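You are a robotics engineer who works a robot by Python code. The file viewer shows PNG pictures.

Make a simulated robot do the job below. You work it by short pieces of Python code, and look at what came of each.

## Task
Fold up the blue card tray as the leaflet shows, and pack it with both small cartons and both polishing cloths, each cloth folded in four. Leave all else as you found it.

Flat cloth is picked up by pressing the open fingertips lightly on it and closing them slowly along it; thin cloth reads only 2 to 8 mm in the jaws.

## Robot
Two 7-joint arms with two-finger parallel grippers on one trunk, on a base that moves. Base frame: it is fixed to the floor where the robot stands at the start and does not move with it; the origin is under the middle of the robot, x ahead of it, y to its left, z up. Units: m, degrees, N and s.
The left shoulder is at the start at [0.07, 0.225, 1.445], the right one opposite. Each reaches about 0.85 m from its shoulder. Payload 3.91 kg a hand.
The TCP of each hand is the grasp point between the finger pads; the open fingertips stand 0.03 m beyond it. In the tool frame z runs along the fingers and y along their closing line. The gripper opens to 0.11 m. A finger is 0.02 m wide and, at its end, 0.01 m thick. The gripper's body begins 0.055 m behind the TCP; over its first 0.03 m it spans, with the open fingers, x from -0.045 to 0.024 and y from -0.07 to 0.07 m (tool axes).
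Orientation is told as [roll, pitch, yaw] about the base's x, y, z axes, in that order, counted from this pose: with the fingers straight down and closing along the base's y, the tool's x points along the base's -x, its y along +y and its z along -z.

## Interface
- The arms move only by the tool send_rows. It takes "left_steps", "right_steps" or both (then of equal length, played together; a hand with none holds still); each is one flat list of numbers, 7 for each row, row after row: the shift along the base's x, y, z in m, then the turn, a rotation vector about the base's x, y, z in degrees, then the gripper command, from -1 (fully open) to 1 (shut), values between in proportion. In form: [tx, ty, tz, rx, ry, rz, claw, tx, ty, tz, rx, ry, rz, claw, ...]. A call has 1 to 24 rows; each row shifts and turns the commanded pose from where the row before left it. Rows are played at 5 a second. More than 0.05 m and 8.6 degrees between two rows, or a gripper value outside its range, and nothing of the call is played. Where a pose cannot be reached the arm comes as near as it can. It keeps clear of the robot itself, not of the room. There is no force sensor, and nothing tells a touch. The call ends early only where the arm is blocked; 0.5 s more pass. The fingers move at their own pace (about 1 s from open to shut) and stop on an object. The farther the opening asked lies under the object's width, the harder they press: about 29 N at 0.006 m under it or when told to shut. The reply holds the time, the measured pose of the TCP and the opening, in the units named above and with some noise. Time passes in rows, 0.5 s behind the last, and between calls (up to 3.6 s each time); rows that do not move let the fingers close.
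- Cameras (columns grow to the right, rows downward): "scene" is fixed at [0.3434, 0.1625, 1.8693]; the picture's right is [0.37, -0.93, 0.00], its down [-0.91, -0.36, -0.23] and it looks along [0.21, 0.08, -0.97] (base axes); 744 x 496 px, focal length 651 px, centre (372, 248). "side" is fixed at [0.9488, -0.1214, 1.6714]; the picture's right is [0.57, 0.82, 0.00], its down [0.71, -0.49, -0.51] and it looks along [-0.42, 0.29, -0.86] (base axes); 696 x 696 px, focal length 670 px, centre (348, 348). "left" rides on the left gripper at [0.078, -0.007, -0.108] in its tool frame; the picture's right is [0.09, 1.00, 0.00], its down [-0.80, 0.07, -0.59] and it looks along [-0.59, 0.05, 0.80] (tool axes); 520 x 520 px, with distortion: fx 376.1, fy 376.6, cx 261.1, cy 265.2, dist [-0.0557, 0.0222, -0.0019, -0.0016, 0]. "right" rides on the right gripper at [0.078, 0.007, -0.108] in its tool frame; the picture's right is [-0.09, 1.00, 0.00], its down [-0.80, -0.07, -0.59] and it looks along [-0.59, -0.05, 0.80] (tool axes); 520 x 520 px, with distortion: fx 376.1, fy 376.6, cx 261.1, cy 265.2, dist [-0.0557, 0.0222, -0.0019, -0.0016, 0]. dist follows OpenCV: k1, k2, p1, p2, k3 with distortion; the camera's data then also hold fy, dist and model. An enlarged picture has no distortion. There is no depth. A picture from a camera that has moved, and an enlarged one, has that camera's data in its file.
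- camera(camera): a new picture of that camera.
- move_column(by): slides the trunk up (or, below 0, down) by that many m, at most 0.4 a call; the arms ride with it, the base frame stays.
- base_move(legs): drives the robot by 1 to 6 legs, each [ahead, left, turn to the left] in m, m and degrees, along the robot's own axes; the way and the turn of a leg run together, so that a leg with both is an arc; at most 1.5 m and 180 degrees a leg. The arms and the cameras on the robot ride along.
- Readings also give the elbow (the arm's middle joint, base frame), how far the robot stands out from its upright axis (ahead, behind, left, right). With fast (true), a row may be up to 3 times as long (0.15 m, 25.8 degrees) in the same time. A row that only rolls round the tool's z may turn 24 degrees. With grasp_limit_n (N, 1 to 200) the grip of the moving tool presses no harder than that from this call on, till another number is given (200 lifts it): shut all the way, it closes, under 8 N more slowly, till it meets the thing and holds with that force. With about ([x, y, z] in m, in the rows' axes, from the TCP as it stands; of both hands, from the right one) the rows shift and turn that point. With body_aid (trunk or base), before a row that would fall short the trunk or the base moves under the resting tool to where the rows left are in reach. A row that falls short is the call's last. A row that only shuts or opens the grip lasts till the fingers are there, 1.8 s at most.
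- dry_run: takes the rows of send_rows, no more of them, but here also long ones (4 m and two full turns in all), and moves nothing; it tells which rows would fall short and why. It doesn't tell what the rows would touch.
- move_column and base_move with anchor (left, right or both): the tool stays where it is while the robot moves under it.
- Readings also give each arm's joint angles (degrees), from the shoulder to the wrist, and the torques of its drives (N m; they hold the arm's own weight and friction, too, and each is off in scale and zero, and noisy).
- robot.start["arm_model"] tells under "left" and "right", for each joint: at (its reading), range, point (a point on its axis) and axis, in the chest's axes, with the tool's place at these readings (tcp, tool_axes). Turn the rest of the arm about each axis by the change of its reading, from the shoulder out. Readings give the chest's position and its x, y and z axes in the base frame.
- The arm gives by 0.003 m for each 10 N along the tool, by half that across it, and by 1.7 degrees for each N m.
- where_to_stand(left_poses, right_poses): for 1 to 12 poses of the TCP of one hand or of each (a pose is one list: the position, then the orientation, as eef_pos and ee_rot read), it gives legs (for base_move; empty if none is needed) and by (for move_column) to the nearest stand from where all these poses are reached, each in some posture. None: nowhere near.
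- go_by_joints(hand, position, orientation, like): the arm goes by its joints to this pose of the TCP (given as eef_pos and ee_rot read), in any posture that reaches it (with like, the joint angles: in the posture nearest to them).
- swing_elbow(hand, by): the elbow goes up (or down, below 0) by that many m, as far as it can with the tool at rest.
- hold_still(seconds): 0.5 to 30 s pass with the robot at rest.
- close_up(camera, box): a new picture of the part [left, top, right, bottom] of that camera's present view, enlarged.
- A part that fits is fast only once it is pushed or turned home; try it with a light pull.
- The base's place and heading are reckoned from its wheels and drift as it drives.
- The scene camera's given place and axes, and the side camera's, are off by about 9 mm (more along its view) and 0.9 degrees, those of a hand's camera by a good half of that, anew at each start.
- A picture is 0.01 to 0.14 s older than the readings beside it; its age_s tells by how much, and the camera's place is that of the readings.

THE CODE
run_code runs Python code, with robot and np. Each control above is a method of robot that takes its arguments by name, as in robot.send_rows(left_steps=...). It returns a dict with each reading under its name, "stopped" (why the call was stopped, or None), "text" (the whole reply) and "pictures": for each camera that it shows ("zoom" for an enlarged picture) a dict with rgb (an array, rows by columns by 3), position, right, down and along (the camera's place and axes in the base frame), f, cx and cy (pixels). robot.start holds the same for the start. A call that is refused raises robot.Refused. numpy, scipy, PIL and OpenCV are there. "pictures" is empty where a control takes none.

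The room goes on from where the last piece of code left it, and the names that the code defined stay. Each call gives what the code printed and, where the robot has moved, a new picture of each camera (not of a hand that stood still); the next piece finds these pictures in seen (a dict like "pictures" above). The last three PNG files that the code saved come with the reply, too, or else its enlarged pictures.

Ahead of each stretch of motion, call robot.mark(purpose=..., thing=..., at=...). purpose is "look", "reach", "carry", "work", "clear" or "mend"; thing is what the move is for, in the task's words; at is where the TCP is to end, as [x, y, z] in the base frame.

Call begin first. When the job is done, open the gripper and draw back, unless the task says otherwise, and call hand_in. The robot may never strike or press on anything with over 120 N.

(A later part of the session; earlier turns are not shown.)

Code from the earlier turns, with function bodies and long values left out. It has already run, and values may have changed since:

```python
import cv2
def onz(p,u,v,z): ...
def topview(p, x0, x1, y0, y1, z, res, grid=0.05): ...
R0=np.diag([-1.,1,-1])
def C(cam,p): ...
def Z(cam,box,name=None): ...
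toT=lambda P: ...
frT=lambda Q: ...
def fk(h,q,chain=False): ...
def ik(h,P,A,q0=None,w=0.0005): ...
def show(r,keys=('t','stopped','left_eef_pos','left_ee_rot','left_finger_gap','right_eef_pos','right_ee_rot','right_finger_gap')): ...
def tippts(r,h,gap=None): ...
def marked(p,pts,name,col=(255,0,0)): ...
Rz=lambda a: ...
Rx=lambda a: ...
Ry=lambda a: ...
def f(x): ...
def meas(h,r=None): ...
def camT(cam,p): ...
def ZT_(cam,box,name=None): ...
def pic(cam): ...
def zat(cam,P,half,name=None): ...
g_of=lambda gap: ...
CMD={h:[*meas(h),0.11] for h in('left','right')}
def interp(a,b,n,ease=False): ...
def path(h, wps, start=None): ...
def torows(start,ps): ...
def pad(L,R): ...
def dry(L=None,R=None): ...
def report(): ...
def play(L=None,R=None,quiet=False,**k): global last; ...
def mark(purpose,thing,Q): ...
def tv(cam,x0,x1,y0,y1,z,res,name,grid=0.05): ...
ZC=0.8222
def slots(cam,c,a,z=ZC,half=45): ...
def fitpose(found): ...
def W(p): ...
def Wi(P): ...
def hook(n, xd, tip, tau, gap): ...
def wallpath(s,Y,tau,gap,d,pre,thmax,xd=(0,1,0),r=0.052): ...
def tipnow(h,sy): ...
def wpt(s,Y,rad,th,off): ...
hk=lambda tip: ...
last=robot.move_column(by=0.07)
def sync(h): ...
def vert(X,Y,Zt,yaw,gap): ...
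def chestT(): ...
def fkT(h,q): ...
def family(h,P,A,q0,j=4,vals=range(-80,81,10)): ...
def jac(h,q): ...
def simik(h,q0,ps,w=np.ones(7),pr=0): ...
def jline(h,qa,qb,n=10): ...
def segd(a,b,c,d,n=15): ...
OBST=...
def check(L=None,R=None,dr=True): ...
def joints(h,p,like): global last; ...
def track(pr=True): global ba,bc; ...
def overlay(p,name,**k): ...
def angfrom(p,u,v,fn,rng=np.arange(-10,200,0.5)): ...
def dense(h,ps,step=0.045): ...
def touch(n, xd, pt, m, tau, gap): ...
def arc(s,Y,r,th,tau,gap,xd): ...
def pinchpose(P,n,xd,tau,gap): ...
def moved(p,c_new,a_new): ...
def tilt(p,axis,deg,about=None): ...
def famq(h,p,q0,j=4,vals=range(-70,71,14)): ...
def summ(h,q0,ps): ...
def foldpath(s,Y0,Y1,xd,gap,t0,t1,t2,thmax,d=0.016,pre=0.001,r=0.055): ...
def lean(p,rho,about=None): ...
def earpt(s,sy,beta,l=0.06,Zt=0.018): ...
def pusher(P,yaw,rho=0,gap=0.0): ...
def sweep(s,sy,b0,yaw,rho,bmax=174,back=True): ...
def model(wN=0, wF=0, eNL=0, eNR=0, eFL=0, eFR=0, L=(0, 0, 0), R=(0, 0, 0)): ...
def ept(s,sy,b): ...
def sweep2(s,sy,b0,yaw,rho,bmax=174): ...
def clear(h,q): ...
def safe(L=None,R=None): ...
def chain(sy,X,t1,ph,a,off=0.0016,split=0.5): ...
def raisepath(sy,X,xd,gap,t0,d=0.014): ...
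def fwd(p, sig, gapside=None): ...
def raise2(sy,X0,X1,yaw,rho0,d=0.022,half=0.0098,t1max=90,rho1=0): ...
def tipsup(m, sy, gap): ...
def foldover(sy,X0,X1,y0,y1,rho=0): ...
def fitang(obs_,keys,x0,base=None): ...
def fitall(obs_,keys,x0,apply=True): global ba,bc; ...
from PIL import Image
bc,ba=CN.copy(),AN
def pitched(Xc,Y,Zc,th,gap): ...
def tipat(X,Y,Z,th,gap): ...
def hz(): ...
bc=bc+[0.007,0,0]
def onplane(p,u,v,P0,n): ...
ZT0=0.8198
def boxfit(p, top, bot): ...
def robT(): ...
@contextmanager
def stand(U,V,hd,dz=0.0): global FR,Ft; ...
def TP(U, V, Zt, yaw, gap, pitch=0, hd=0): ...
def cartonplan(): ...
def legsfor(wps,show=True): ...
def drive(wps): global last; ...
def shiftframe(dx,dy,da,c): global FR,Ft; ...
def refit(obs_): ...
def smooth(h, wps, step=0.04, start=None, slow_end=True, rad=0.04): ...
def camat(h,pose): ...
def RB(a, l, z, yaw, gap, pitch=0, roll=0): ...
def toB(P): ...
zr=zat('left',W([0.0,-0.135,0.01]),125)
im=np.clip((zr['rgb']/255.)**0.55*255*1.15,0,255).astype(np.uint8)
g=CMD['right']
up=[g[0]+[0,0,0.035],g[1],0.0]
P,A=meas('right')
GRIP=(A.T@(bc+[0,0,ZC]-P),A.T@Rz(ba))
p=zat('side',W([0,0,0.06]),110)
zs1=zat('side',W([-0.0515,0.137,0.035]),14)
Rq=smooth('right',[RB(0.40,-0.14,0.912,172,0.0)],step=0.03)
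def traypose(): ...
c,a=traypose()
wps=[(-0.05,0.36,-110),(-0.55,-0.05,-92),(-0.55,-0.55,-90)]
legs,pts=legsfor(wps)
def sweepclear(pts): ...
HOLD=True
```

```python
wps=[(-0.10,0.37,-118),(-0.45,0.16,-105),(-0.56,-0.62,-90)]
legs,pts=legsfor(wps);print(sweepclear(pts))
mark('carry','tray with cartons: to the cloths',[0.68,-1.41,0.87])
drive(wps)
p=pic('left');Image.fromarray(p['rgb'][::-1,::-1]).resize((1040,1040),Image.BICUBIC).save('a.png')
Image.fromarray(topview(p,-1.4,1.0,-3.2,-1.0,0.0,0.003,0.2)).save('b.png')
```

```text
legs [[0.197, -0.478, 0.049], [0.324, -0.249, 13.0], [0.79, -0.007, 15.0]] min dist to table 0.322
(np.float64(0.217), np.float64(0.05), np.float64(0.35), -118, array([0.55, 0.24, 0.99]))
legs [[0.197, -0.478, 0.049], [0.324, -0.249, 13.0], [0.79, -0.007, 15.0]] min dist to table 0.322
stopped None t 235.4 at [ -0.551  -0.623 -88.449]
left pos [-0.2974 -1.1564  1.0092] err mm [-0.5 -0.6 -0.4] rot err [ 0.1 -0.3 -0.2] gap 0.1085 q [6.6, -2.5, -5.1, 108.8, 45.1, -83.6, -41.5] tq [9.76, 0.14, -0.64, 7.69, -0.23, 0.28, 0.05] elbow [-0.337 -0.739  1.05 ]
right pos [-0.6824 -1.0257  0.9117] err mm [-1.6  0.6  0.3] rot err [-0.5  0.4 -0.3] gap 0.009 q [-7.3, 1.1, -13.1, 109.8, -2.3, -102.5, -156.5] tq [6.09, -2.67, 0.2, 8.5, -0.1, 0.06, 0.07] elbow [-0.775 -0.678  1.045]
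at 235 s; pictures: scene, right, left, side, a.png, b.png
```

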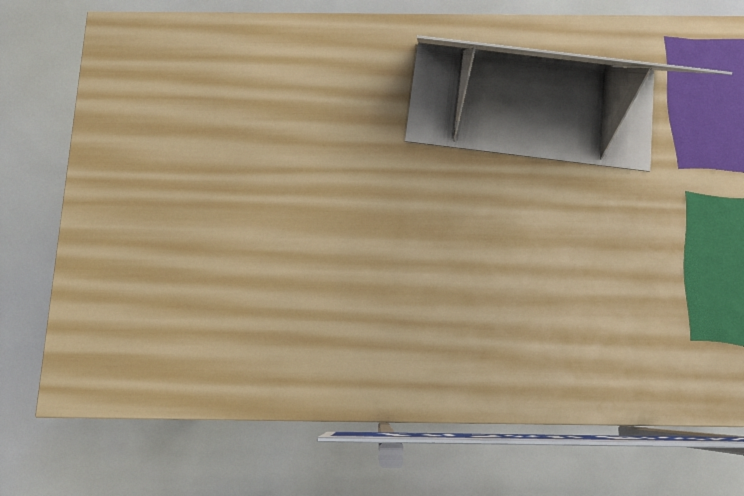

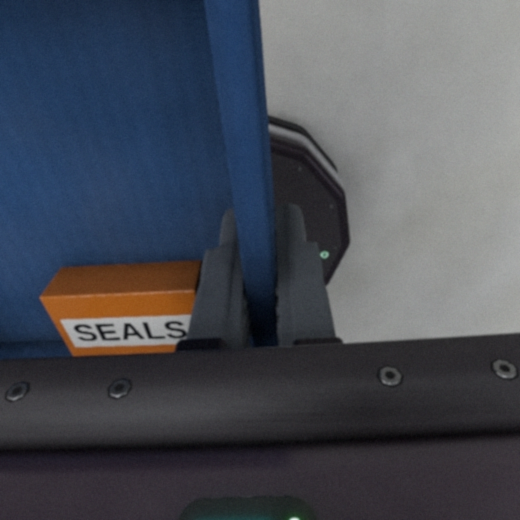

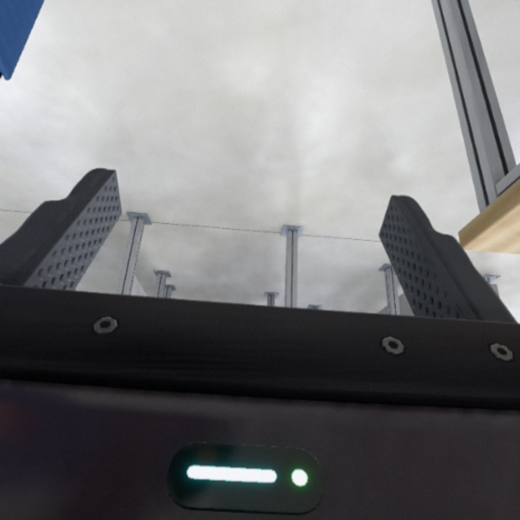

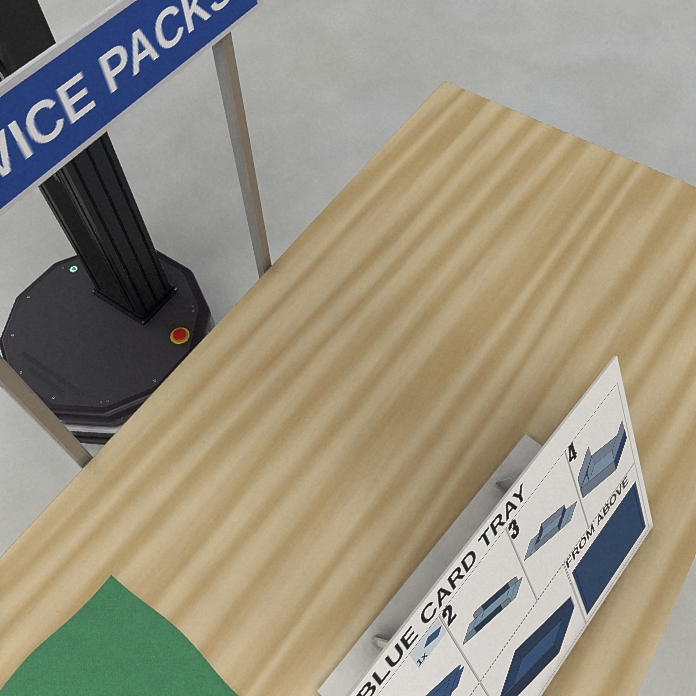

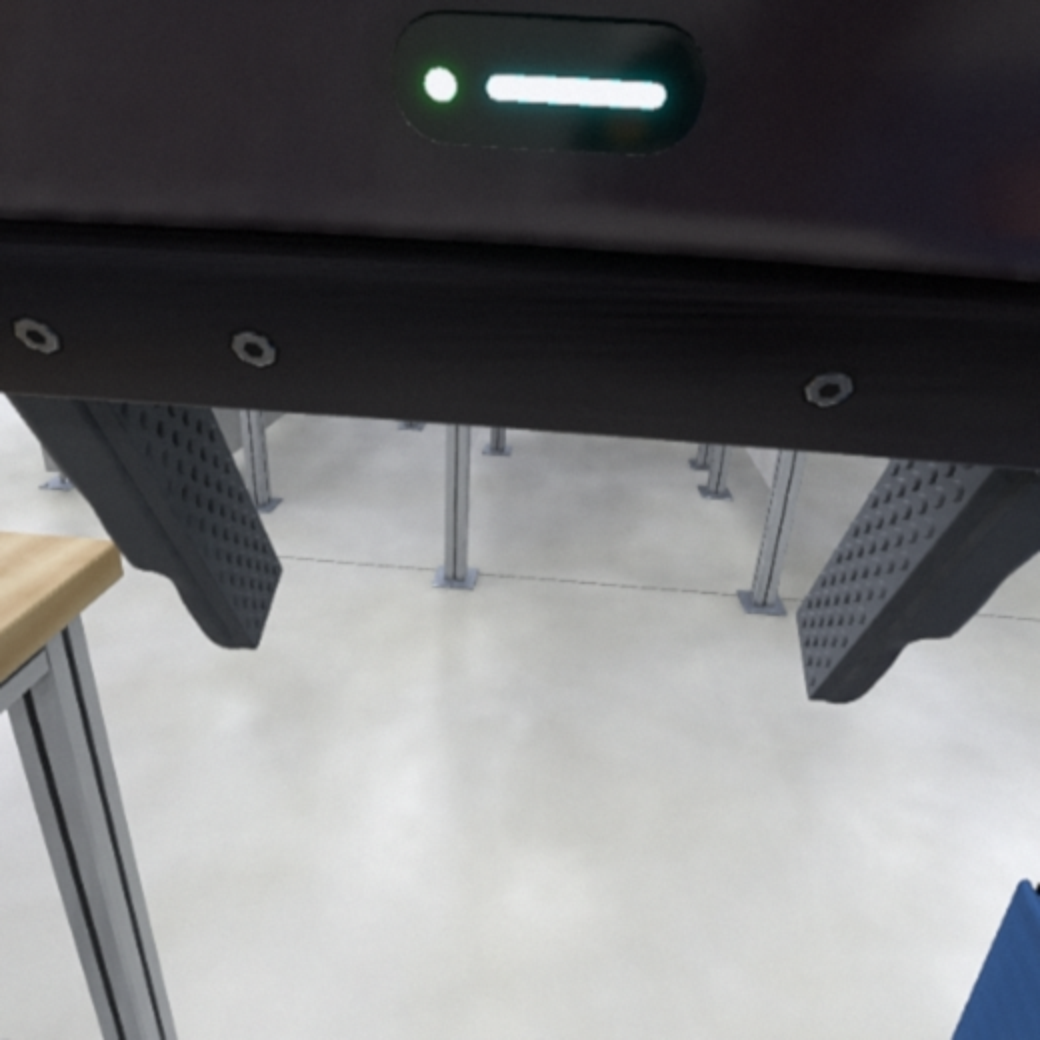

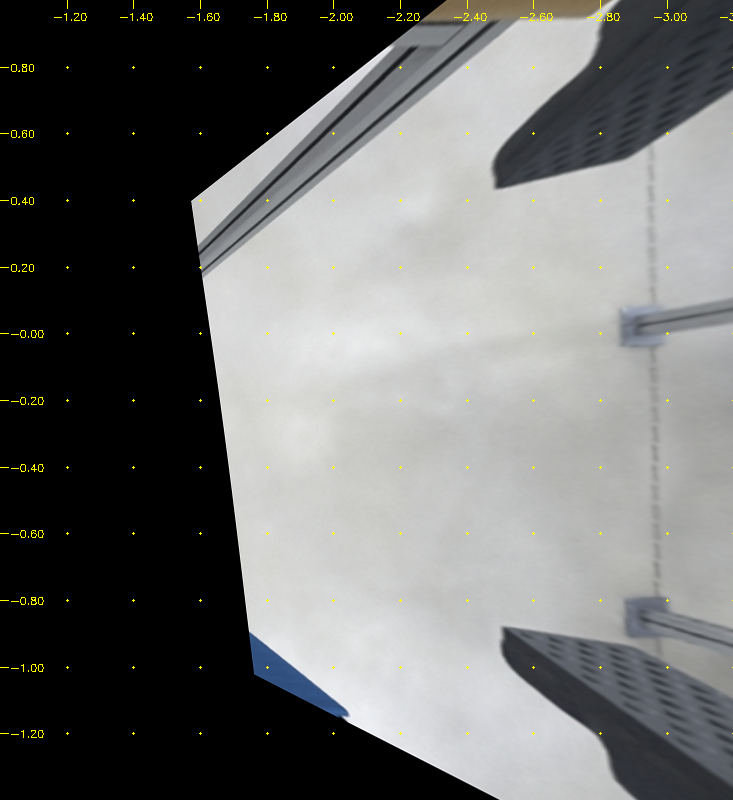

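```python
z=ZT_('left',[420,160,520,260],'a.png')
p=pic('left')
for uv in((464,250),(459,232)): print(onz(p,*uv,ZT0).round(3),onz(p,*uv,ZT0-0.025).round(3))
print(onz(p,519,253,ZT0).round(3),onz(p,519,194,ZT0).round(3))
Image.fromarray(topview(pic('scene'),0.0,0.75,-1.3,-0.9,ZT0,0.0008,0.05)).save('b.png')
Image.fromarray(topview(pic('side'),0.0,0.5,-1.35,-0.9,ZT0,0.0008,0.05)).save('c.png')
```

```text
[ 0.024 -1.487  0.82 ] [ 0.058 -1.532  0.795]
[-0.012 -1.44   0.82 ] [ 0.017 -1.48   0.795]
[ 0.107 -1.48   0.82 ] [ 0.003 -1.349  0.82 ]
at 235 s; pictures: a.png, b.png, c.png
```

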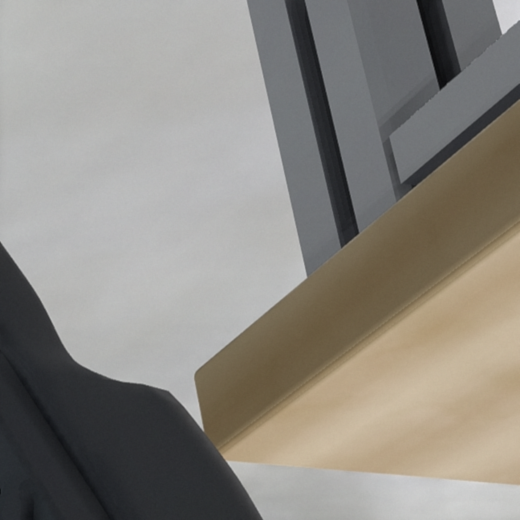

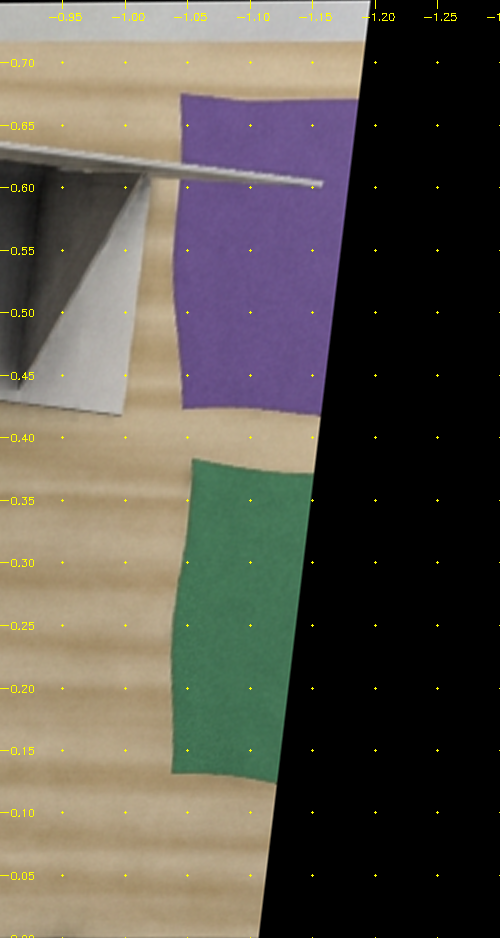

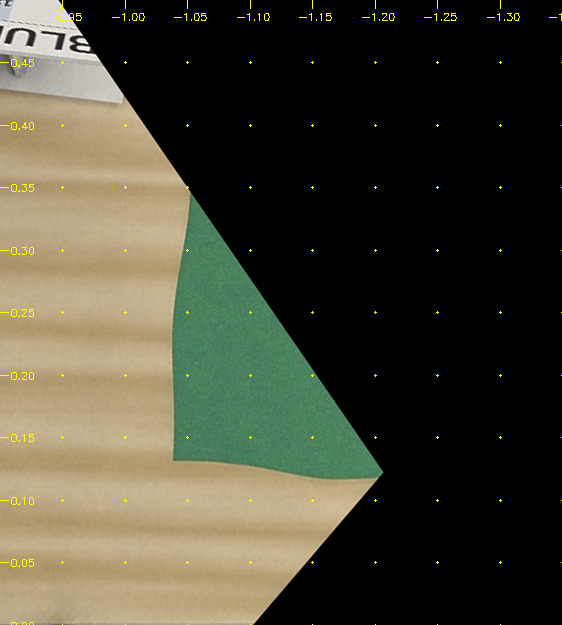

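```python
wps=[(-0.50,-1.50,-75),(0.0,-1.90,25),(0.52,-1.87,90)]
legs,pts=legsfor(wps);print(sweepclear(pts))
drive(wps)
p=pic('left');Image.fromarray(p['rgb'][::-1,::-1]).resize((1040,1040),Image.BICUBIC).save('a.png')
Image.fromarray(topview(p,-0.05,0.8,-1.55,-0.9,ZT0,0.001,0.05)).save('b.png')
```

```text
legs [[0.877, -0.076, 13.449], [0.709, -0.172, 100.0], [0.322, -0.446, 65.0]] min dist to table 0.39
(np.float64(0.221), np.float64(-0.56), np.float64(-0.93), -84, array([0.07, 0.22, 1.35]))
legs [[0.877, -0.076, 13.449], [0.709, -0.172, 100.0], [0.322, -0.446, 65.0]] min dist to table 0.39
stopped None t 248.9 at [ 0.501 -1.909 88.451]
left pos [ 0.2718 -1.364   1.0094] err mm [ 0.6  0.6 -0.4] rot err [-0.1  0.3 -0.2] gap 0.1085 q [6.8, -2.6, -5.0, 108.5, 45.0, -83.5, -41.5] tq [10.14, 0.28, -0.57, 7.59, -0.26, 0.28, 0.05] elbow [ 0.291 -1.781  1.05 ]
right pos [ 0.6504 -1.5135  0.9116] err mm [ 1.6 -0.7  0.3] rot err [ 0.4 -0.4 -0.3] gap 0.009 q [-7.1, 1.1, -13.0, 109.6, -2.4, -102.5, -156.6] tq [6.4, -3.11, 0.16, 8.55, -0.07, 0.04, 0.09] elbow [ 0.725 -1.864  1.045]
at 249 s; pictures: scene, right, left, side, a.png, b.png
```

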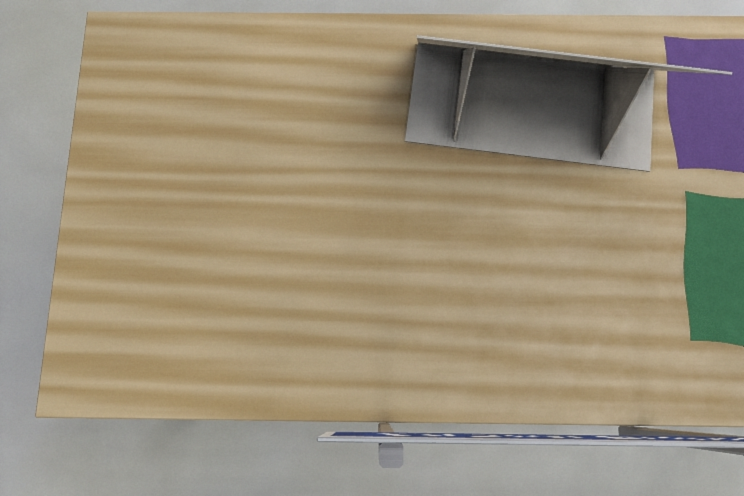

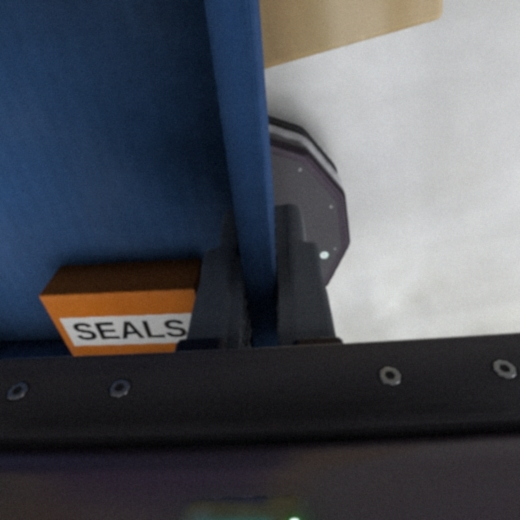

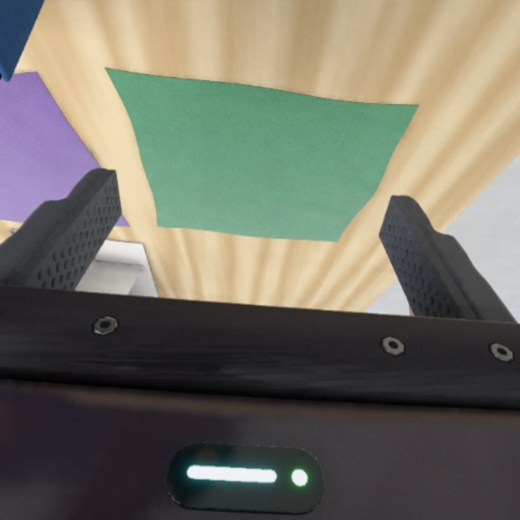

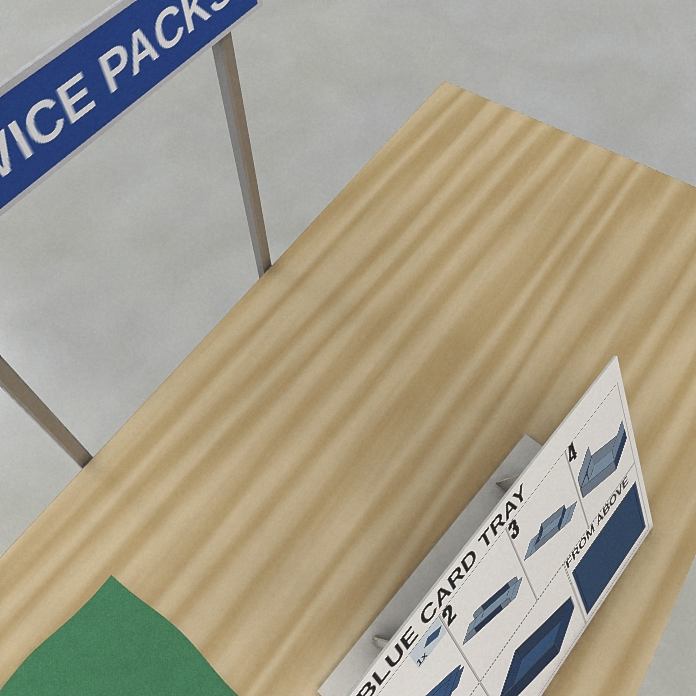

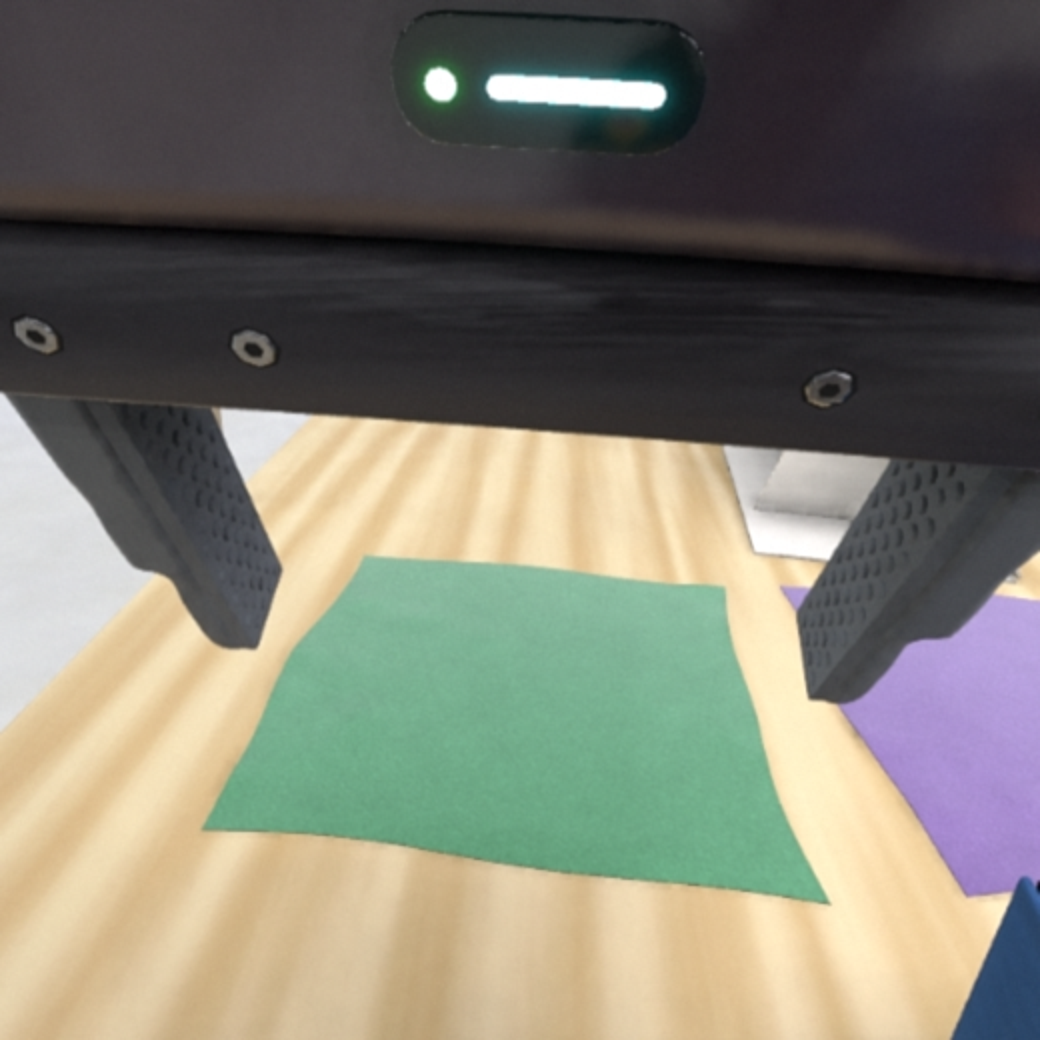

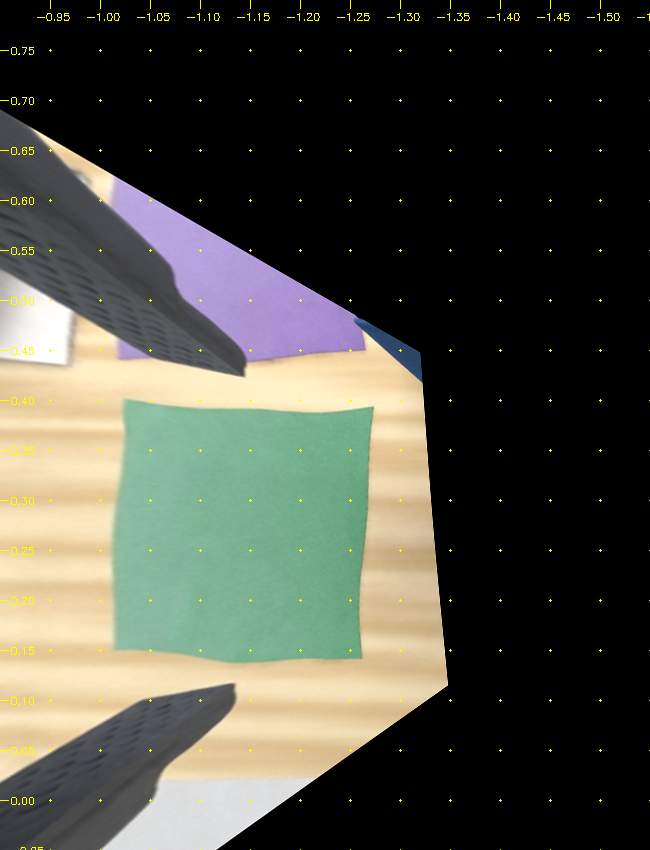

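```python
def cmask(im,col):
    hsv=cv2.cvtColor(cv2.GaussianBlur(im,(3,3),0),cv2.COLOR_RGB2HSV).astype(int);H_,S_,V_=hsv[...,0],hsv[...,1],hsv[...,2]
    m={'green':(H_>52)&(H_<92)&(S_>45)&(V_>18),'purple':(H_>122)&(H_<148)&(S_>55)&(V_>30)}[col]
    return cv2.morphologyEx(m.astype(np.uint8),cv2.MORPH_OPEN,np.ones((3,3)))
def outline(p,col,z=ZT0+0.001):
    cs,_=cv2.findContours(cmask(p['rgb'],col),cv2.RETR_EXTERNAL,cv2.CHAIN_APPROX_NONE);c=max(cs,key=cv2.contourArea)[:,0]
    return np.array([onz(p,u+.5,v+.5,z) for u,v in c])
def corner(o,d): return o[np.argmax(o[:,:2]@np.array(d))]
zs=ZT_('scene',[294,0,744,300]);zs2=ZT_('scene',[444,150,744,350])
gs=outline(zs2,'green');ps=outline(zs,'purple');ps=ps[ps[:,0]<0.55]
K=[corner(gs,(-1,1)),corner(gs,(1,1)),corner(ps,(-1,1))];print(np.round(K,4))
zl=ZT_('left',[90,10,430,350]);gl=outline(zl,'green')
zl2=ZT_('left',[100,200,160,260],'a.png')
pr_=pic('right');zr=ZT_('right',[400,0,480,80],'b.png')
print([corner(gl,d).round(4) for d in((-1,1),(1,1),(1,-1),(-1,-1))])
pl_=pic('left')
print('table edge',onz(pl_,519,154,ZT0).round(4),onz(pl_,368,310,ZT0).round(4))
print('right cam',onz(pr_,441,16,ZT0).round(4),onz(pr_,266,68,ZT0).round(4))
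```

```text
[[ 0.1324 -1.0374  0.8208]
 [ 0.382  -1.0538  0.8208]
 [ 0.4236 -1.0474  0.8208]]
[array([ 0.1521, -1.0186,  0.8208]), array([ 0.3983, -1.0268,  0.8208]), array([ 0.3923, -1.273 ,  0.8208]), array([ 0.1436, -1.2614,  0.8208])]
table edge [ 0.023  -1.216   0.8198] [ 0.0102 -0.7127  0.8198]
right cam [ 0.7441 -1.4627  0.8198] [ 0.6627 -1.4647  0.8198]
at 249 s; pictures: a.png, b.png
```

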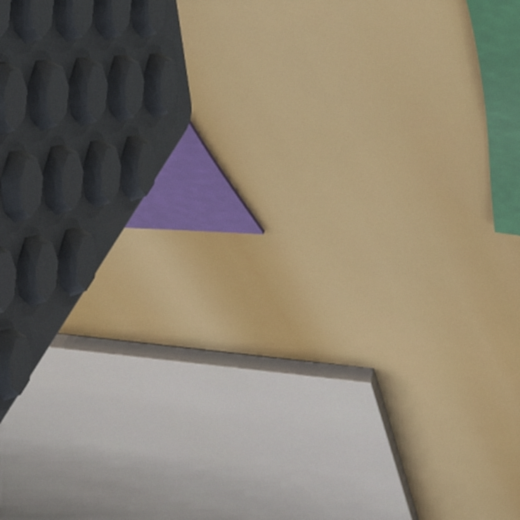

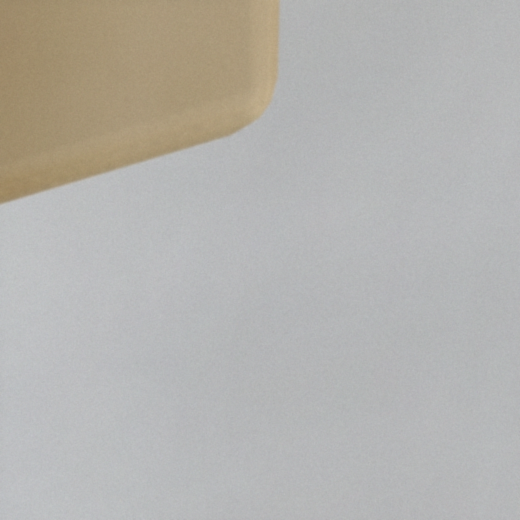

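```python
shiftframe(-0.018,-0.023,-1.55,np.array([0.275,-1.0227,0]))
pl_=pic('left');pr_=pic('right')
print(np.round(robT(),3),onz(pl_,519,154,ZT0).round(4),onz(pr_,441,16,ZT0).round(4),onz(pr_,266,68,ZT0).round(4),'purple near-left',onz(pl_,37,72,ZT0).round(4))
GREEN=outline(ZT_('left',[90,10,430,350]),'green');print([corner(GREEN,d).round(4) for d in((-1,1),(1,1),(1,-1),(-1,-1))])
VEND=-1.498
def gripfor(c,a,dz=0.0):
    A=Rz(a)@GRIP[1].T;return [np.array([c[0],c[1],ZC+dz])-A@GRIP[0],A,0.0]
for st in((0.53,-1.80,90,0),(0.52,-1.80,95,0),(0.48,-1.80,98,0)):
    with stand(*st):
        ps=smooth('right',[gripfor((0.555,-1.408),-90,0.03),gripfor((0.555,-1.408),-90,0.0)],step=0.02)
        print(st,traypose(),summ('right',last['right_joint angles'],ps))
```

```text
[ 0.459 -1.937 86.901] [-0.0002 -1.2321  0.8198] [ 0.714  -1.4983  0.8198] [ 0.6326 -1.498   0.8198] purple near-left [ 0.4257 -1.2926  0.8198]
[array([ 0.1342, -1.0383,  0.8208]), array([ 0.3802, -1.0531,  0.8208]), array([ 0.3675, -1.2991,  0.8208]), array([ 0.1192, -1.2807,  0.8208])]
(0.53, -1.8, 90, 0) (array([ 0.5319, -1.3676,  0.8653]), np.float64(-97.85053865246967)) q0 [  -7    1  -13  110   -2 -102 -157] end [ -13    1   -8  107   -6  -95 -165] J2 1..1 J6 -102..-95 J5 -6..-3 margin 7 clear 0.35 step 3
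(0.52, -1.8, 95, 0) (array([ 0.4843, -1.3691,  0.8653]), np.float64(-92.85053865246968)) q0 [  -7    1  -13  110   -2 -102 -157] end [ -17    0   -1  111   -5  -94 -169] J2 -0..1 J6 -102..-94 J5 -5..-3 margin 3 clear 0.32 step 2
(0.48, -1.8, 98, 0) (array([ 0.4218, -1.3716,  0.8653]), np.float64(-89.85053865246967)) q0 [  -7    1  -13  110   -2 -102 -157] end [ -19   -4   10  113   -5  -94 -177] J2 -4..1 J6 -103..-94 J5 -5..-3 margin -5 clear 0.28 step 3
at 249 s; pictures: 853_zoom.png
```

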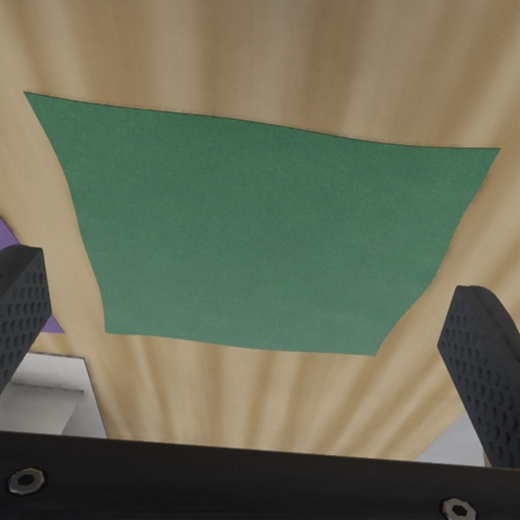

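```python
mark('carry','tray: set it down by the cloths',gripfor((0.555,-1.408),-90)[0])
drive([(0.54,-1.80,90)])
pl_=pic('left');pr_=pic('right')
a_=topview(pl_,0.0,0.8,-1.55,-0.95,ZT0,0.001,0.05);b_=topview(pr_,0.0,0.8,-1.55,-0.95,ZT0,0.001,0.05)
Image.fromarray(np.hstack([a_,b_])).save('b.png');print(traypose())
```

```text
legs [[0.139, -0.078, 3.099]] min dist to table 0.302
stopped None t 251.0 at [ 0.536 -1.803 90.001]
left pos [ 0.2956 -1.2638  1.0095] err mm [ 0.5  0.6 -0.4] rot err [-0.1  0.3 -0.2] gap 0.1085 q [6.8, -2.6, -5.0, 108.6, 45.1, -83.6, -41.5] tq [10.21, 0.08, -0.54, 7.64, -0.25, 0.28, 0.03] elbow [ 0.327 -1.68   1.05 ]
right pos [ 0.6792 -1.4021  0.9119] err mm [ 1.6 -0.6  0.3] rot err [ 0.5 -0.4 -0.3] gap 0.009 q [-7.2, 1.0, -12.8, 109.7, -2.4, -102.5, -156.7] tq [6.52, -2.12, -0.14, 8.47, -0.09, 0.1, 0.15] elbow [ 0.763 -1.75   1.045]
(array([ 0.5422, -1.369 ,  0.8656]), np.float64(-97.75000061538985))
at 251 s; pictures: scene, right, left, side, b.png
```

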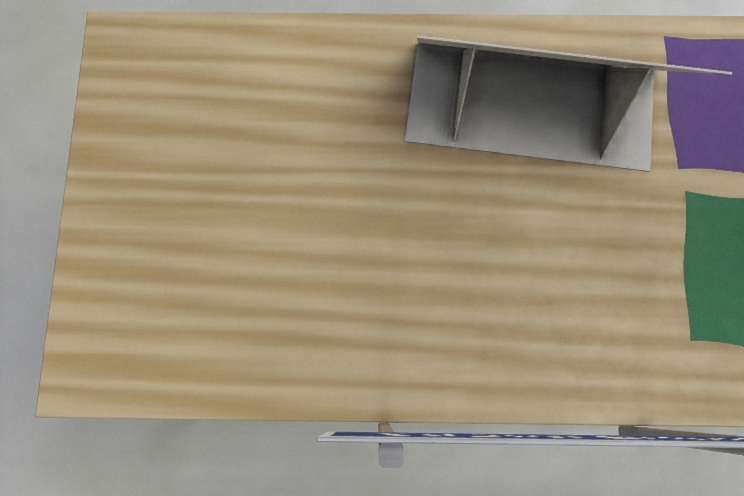

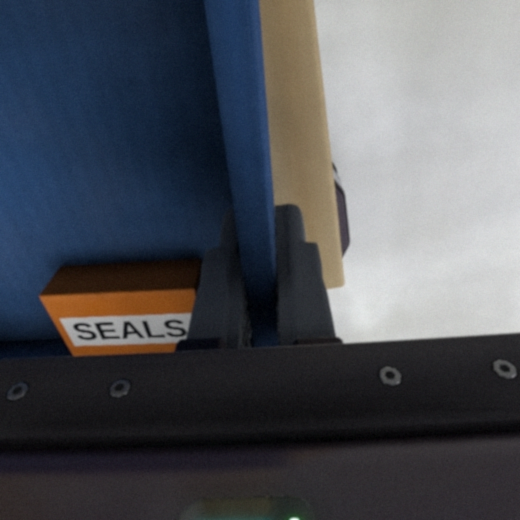

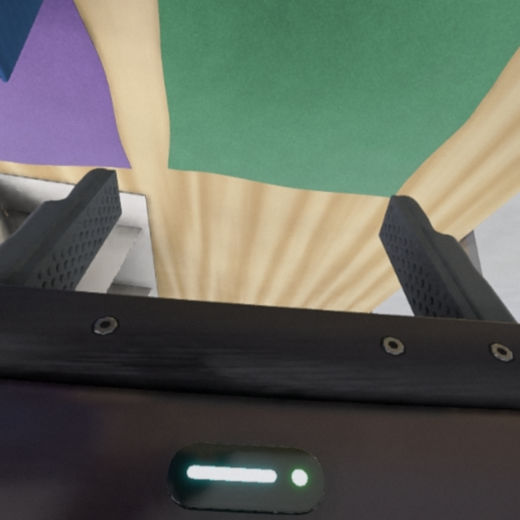

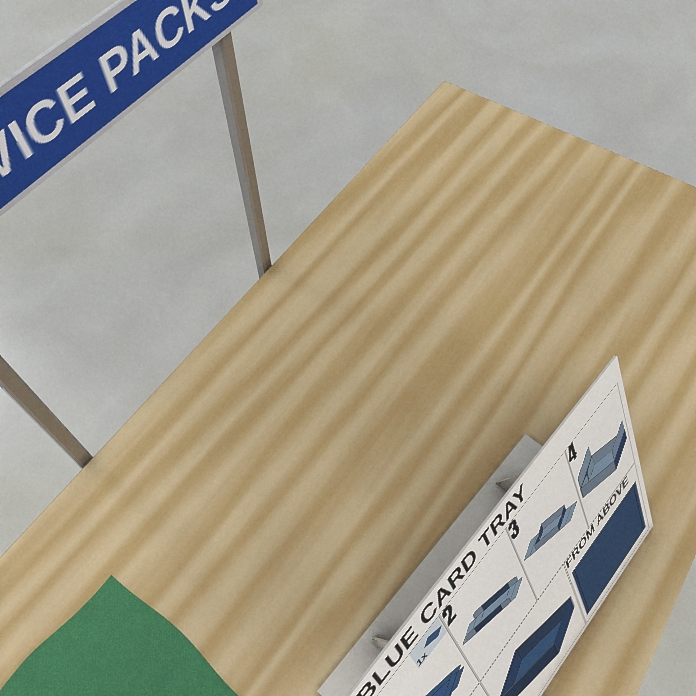

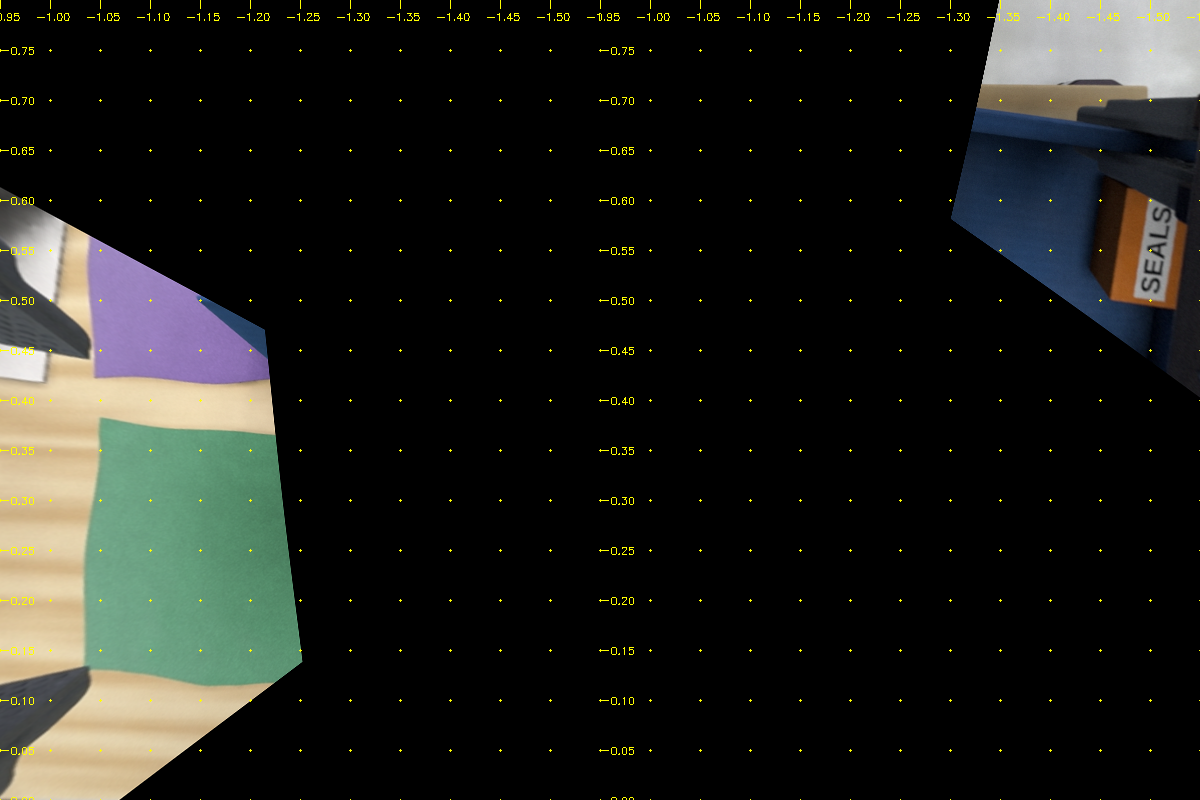

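```python
TC=(0.555,-1.409)
g=gripfor(TC,-90,0.0003)
Rq=smooth('right',[gripfor(TC,-90,0.02),g],step=0.016,rad=0.02)+[[g[0],g[1],0.03]]
safe(R=Rq);play(R=Rq)
bc=np.array([TC[0],TC[1],0]);ba=-90.0
overlay(pic('right'),'a.png')
Rq=smooth('right',[[g[0]+[0,0,0.07],g[1],0.03],RB(0.50,-0.13,0.975,140,0.04),RB(0.575,-0.108,0.99,90,0.045)],rad=0.04)
Lq=smooth('left',[RB(0.575,0.112,0.99,-90,0.045)],rad=0.04)
check(Lq,Rq)
```

```text
right n 7 clear 0.358 table 0.165 end q [ -12.    2.  -10.  107.   -6.  -95. -164.] elbow [ 0.77 -1.78  1.05] margin [ 54.  24. 135.  34.  78.  13.   8.] maxstep 2.0 cam []
t 253.0
left pos [ 0.2955 -1.2643  1.0095] err mm [ 0.4  0.1 -0.4] rot err [-0.1  0.3 -0.2] gap 0.1085 q [6.8, -2.7, -4.9, 108.4, 45.0, -83.5, -41.5] tq [10.74, -0.07, -0.22, 7.27, -0.35, 0.33, 0.03] elbow [ 0.328 -1.68   1.051]
right pos [ 0.6965 -1.4244  0.8688] err mm [ 1.1 -0.8  0.3] rot err [ 0.7 -0.4 -0.4] gap 0.03 q [-12.8, 0.1, -6.0, 107.7, -21.6, -94.5, -152.0] tq [5.29, -1.09, -0.15, 7.1, -0.06, 0.01, 0.13] elbow [ 0.76  -1.78   1.049]
left n 17 clear 0.141 table 0.172 end q [  30.   -6.  -13.   76.    7. -107.  -83.] elbow [ 0.35 -1.57  1.1 ] margin [ 74.  17. 134.  37.  41.   8.  89.] maxstep 3.0 cam []
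right n 17 clear 0.205 table 0.166 end q [  30.   -5.  -16.   76.   15. -107.  -88.] elbow [ 0.73 -1.57  1.1 ] margin [ 54.  18. 131.  29.  62.   5.  16.] maxstep 6.0 cam []
every row is in reach
at 253 s; pictures: scene, right, side, a.png
```

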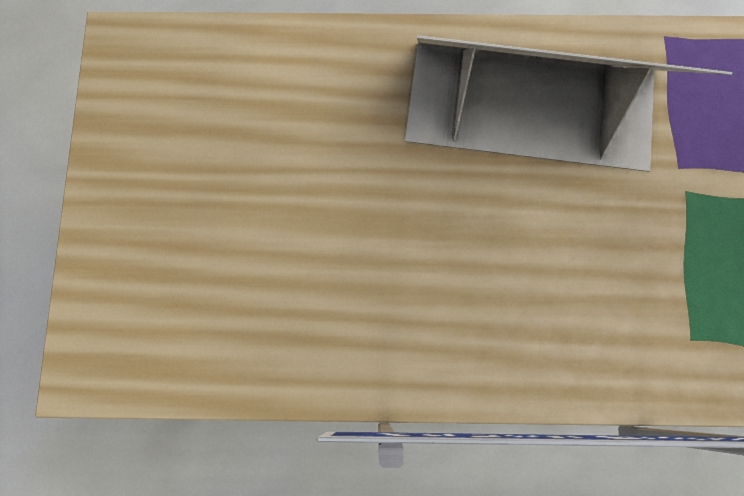

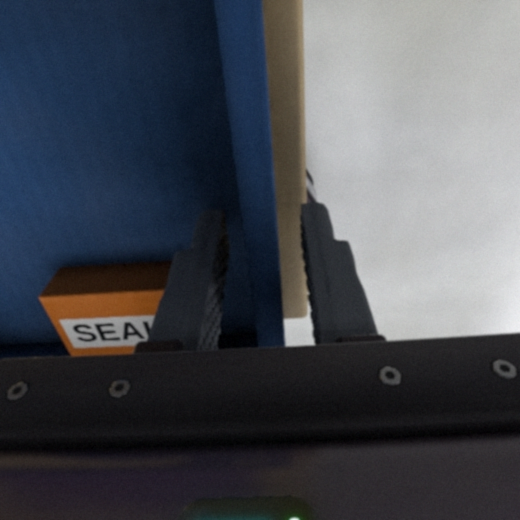

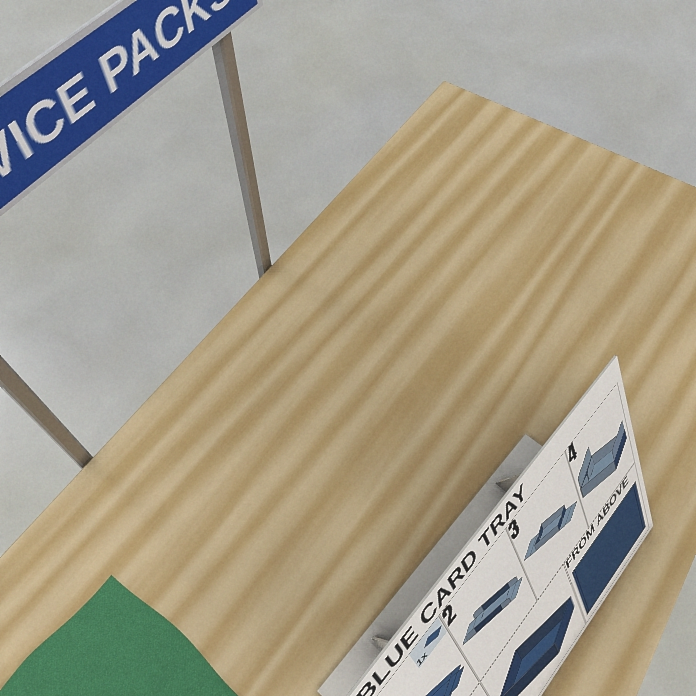

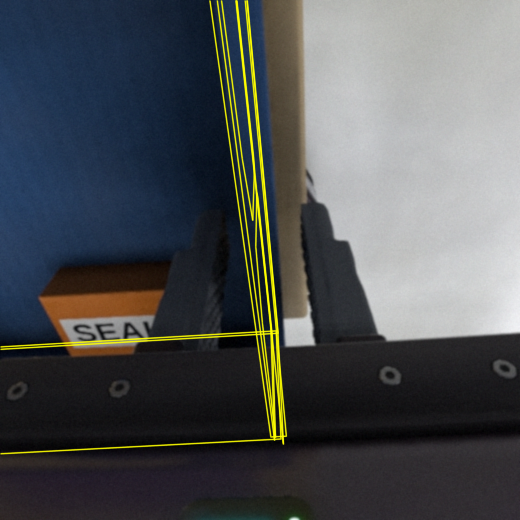

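```python
def midline(o,c4):
    # c4: far-left, far-right, near-right, near-left corners; returns the two side-edge points on the lateral middle line
    A_,B_,C_,D_=c4;m0=(A_+D_)/2;m1=(B_+C_)/2;e=(m1-m0)/np.linalg.norm(m1-m0);n=np.array([-e[1],e[0],0])
    d=(o-m0)@n;s=(o-m0)@e;near=np.abs(d)<0.006
    s0=s[near&(s<0.1)].mean();s1=s[near&(s>0.1)].mean()
    # balance the two halves by their mean depth
    mid=(s>0.02)&(s<0.23);off=(d[mid&(d>0.08)].mean()+d[mid&(d<-0.08)].mean())/2
    return m0+e*s0+n*off,m0+e*s1+n*off,e,n
c4=[corner(GREEN,d) for d in((-1,1),(1,1),(1,-1),(-1,-1))]
E0,E1,e_,n_=midline(GREEN,c4);print(E0,E1,np.degrees(np.arctan2(e_[1],e_[0])))
qL=simik('left',last['left_joint angles'],Lq)[-1];qR=simik('right',last['right_joint angles'],Rq)[-1]
def pair(mid,ang,sep,Zt,gap,tiltin=0.0,lean=0.0):
    # two hands on a line through mid (T angle ang from left hand to right hand), cameras outward, fingertips Zt above the table
    e=np.array([np.cos(np.radians(ang)),np.sin(np.radians(ang)),0]);out=[]
    for s in(-1,1):
        R_=Rz(ang)@Rx(lean)@Ry(s*tiltin)@Rz(0 if s<0 else 180)@R0
        out.append([np.array([mid[0],mid[1],ZT0+Zt])+s*e*sep/2-0.03*R_[:,2],R_,gap])
    return out
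ang0=np.degrees(np.arctan2(e_[1],e_[0]));M0=(E0+E1)/2;SEP=np.linalg.norm(E1-E0)-0.042
print(SEP,pair(M0,0,0.2,0,0,10)[0][1][:,2],pair(M0,0,0.2,0,0,10)[0][1][:,0])
def runsim(segs,qL,qR):
    for nm,(a,b) in segs:
        print(nm,'L',summ('left',qL,a));print(' '*len(nm),'R',summ('right',qR,b));qL=simik('left',qL,a)[-1];qR=simik('right',qR,b)[-1]
    return qL,qR
def seq(states,n=4):
    L=[];R=[]
    for a,b in zip(states[:-1],states[1:]): L+=interp(a[0],b[0],n);R+=interp(a[1],b[1],n)
    return L,R
for dz1,dz2 in((-0.1,0.04),(-0.08,0.02)):
  with stand(0.255,-1.795,88,dz1):
    s0=[RB(0.575,0.112,0.99+dz1,-90,0.045),RB(0.575,-0.108,0.99+dz1,90,0.045)]
    q1,q2=runsim([('pinch',seq([s0,pair(M0,ang0,SEP,0.03,0.045),pair(M0,ang0,SEP,0.0,0.045)]))],qL,qR)
  with stand(0.255,-1.795,88,dz2):
    h0=dz2-dz1
    m1=RB(0.515,0.045,0,0,0)[0];m2=RB(0.45,-0.06,0,0,0)[0]
    q1,q2=runsim([('turn',seq([pair(M0,ang0,SEP,h0,0),pair(m1,56,SEP,0.12,0)],8)),('lay',seq([pair(m1,56,SEP,0.12,0),pair(m2,56,SEP,0.01,0)],6))],q1,q2)
  print()
```

```text
[ 0.1179 -1.1567  0.8208] [ 0.3691 -1.1735  0.8208] -3.844180244992014
0.20974790468345259 [ 0.1736  0.     -0.9848] [-0.9848  0.     -0.1736]
pinch L q0 [  30   -6  -13   76    7 -107  -83] end [ 40  -6  -7  54   4 -94 -87] J2 -6..-6 J6 -105..-94 J5 4..6 margin 10 clear 0.17 step 5
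      R q0 [  30   -5  -16   76   15 -107  -88] end [ 42 -11 -14  50  15 -93 -85] J2 -11..-6 J6 -105..-93 J5 15..15 margin 10 clear 0.12 step 6
turn L q0 [ 40  -6  -7  54   4 -94 -87] end [   7    8  -33  102   37 -107  -36] J2 -6..8 J6 -107..-97 J5 8..37 margin 8 clear 0.15 step 9
     R q0 [ 42 -11 -14  50  15 -93 -85] end [  41  -14  -15   48  -12  -90 -116] J2 -14..-11 J6 -93..-90 J5 -12..11 margin 9 clear 0.12 step 4
lay L q0 [   7    8  -33  102   37 -107  -36] end [  0  -3 -43  86  40 -87 -29] J2 -3..6 J6 -104..-87 J5 38..40 margin 11 clear 0.34 step 4
    R q0 [  41  -14  -15   48  -12  -90 -116] end [  22   -2  -12   61  -17  -83 -119] J2 -11..-2 J6 -90..-83 J5 -17..-13 margin 12 clear 0.13 step 4

pinch L q0 [  30   -6  -13   76    7 -107  -83] end [ 40  -6  -7  51   4 -91 -87] J2 -6..-6 J6 -104..-91 J5 4..6 margin 11 clear 0.17 step 6
      R q0 [  30   -5  -16   76   15 -107  -88] end [ 42 -12 -13  47  14 -90 -85] J2 -12..-6 J6 -104..-90 J5 14..15 margin 11 clear 0.12 step 7
turn L q0 [ 40  -6  -7  51   4 -91 -87] end [   8    9  -34  104   37 -110  -35] J2 -6..9 J6 -110..-95 J5 8..37 margin 5 clear 0.16 step 10
     R q0 [ 42 -12 -13  47  14 -90 -85] end [  41  -14  -15   51  -12  -94 -116] J2 -14..-12 J6 -94..-91 J5 -12..11 margin 9 clear 0.12 step 4
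lay L q0 [   8    9  -34  104   37 -110  -35] end [  1   0 -46  90  40 -91 -27] J2 -0..8 J6 -107..-91 J5 38..40 margin 8 clear 0.34 step 4
    R q0 [  41  -14  -15   51  -12  -94 -116] end [  21   -3  -11   65  -17  -86 -119] J2 -12..-3 J6 -93..-86 J5 -17..-13 margin 11 clear 0.13 step 4
at 253 s; pictures: none, as the robot has not moved
```

```python
mark('reach','green cloth',pair(M0,ang0,SEP,0.0,0.045)[1][0])
safe(Lq,Rq);play(Lq,Rq)
pl_=pic('left');pr_=pic('right')
a_=topview(pl_,0.2,0.8,-1.55,-0.95,ZT0,0.001,0.05);b_=topview(pr_,0.2,0.8,-1.55,-0.95,ZT0,0.001,0.05)
Image.fromarray(np.hstack([a_,b_])).save('b.png')
overlay(pl_,'a.png');overlay(pr_,'c.png')
Image.fromarray(np.hstack([np.array(Image.open('a.png')),np.array(Image.open('c.png'))])).save('a.png')
PURP_pics=(pl_,pr_)
```

```text
left n 17 clear 0.141 table 0.172 end q [  30.   -6.  -13.   76.    7. -107.  -83.] elbow [ 0.35 -1.57  1.1 ] margin [ 74.  17. 134.  37.  41.   8.  89.] maxstep 3.0 cam []
right n 17 clear 0.205 table 0.166 end q [  30.   -5.  -16.   76.   15. -107.  -88.] elbow [ 0.73 -1.57  1.1 ] margin [ 54.  18. 131.  29.  62.   5.  16.] maxstep 6.0 cam []
t 257.0
left pos [ 0.4249 -1.2279  0.9902] err mm [ 0.8 -0.2  0.2] rot err [ 0.2 -0.1 -0.1] gap 0.0447 q [28.9, -5.7, -13.0, 78.0, 4.8, -107.0, -81.0] tq [16.01, -3.37, 0.57, 7.2, 0.02, 0.07, 0.02] elbow [ 0.346 -1.574  1.095]
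right pos [ 0.6457 -1.2281  0.9906] err mm [ 1.6 -0.4  0.6] rot err [-0.1 -0.8 -0.2] gap 0.045 q [29.6, -3.9, -17.0, 77.7, 14.1, -107.8, -86.3] tq [14.88, -2.9, 1.12, 7.11, -0.23, 0.02, 0.06] elbow [ 0.735 -1.568  1.096]
at 257 s; pictures: scene, right, left, side, b.png, c.png, a.png
```

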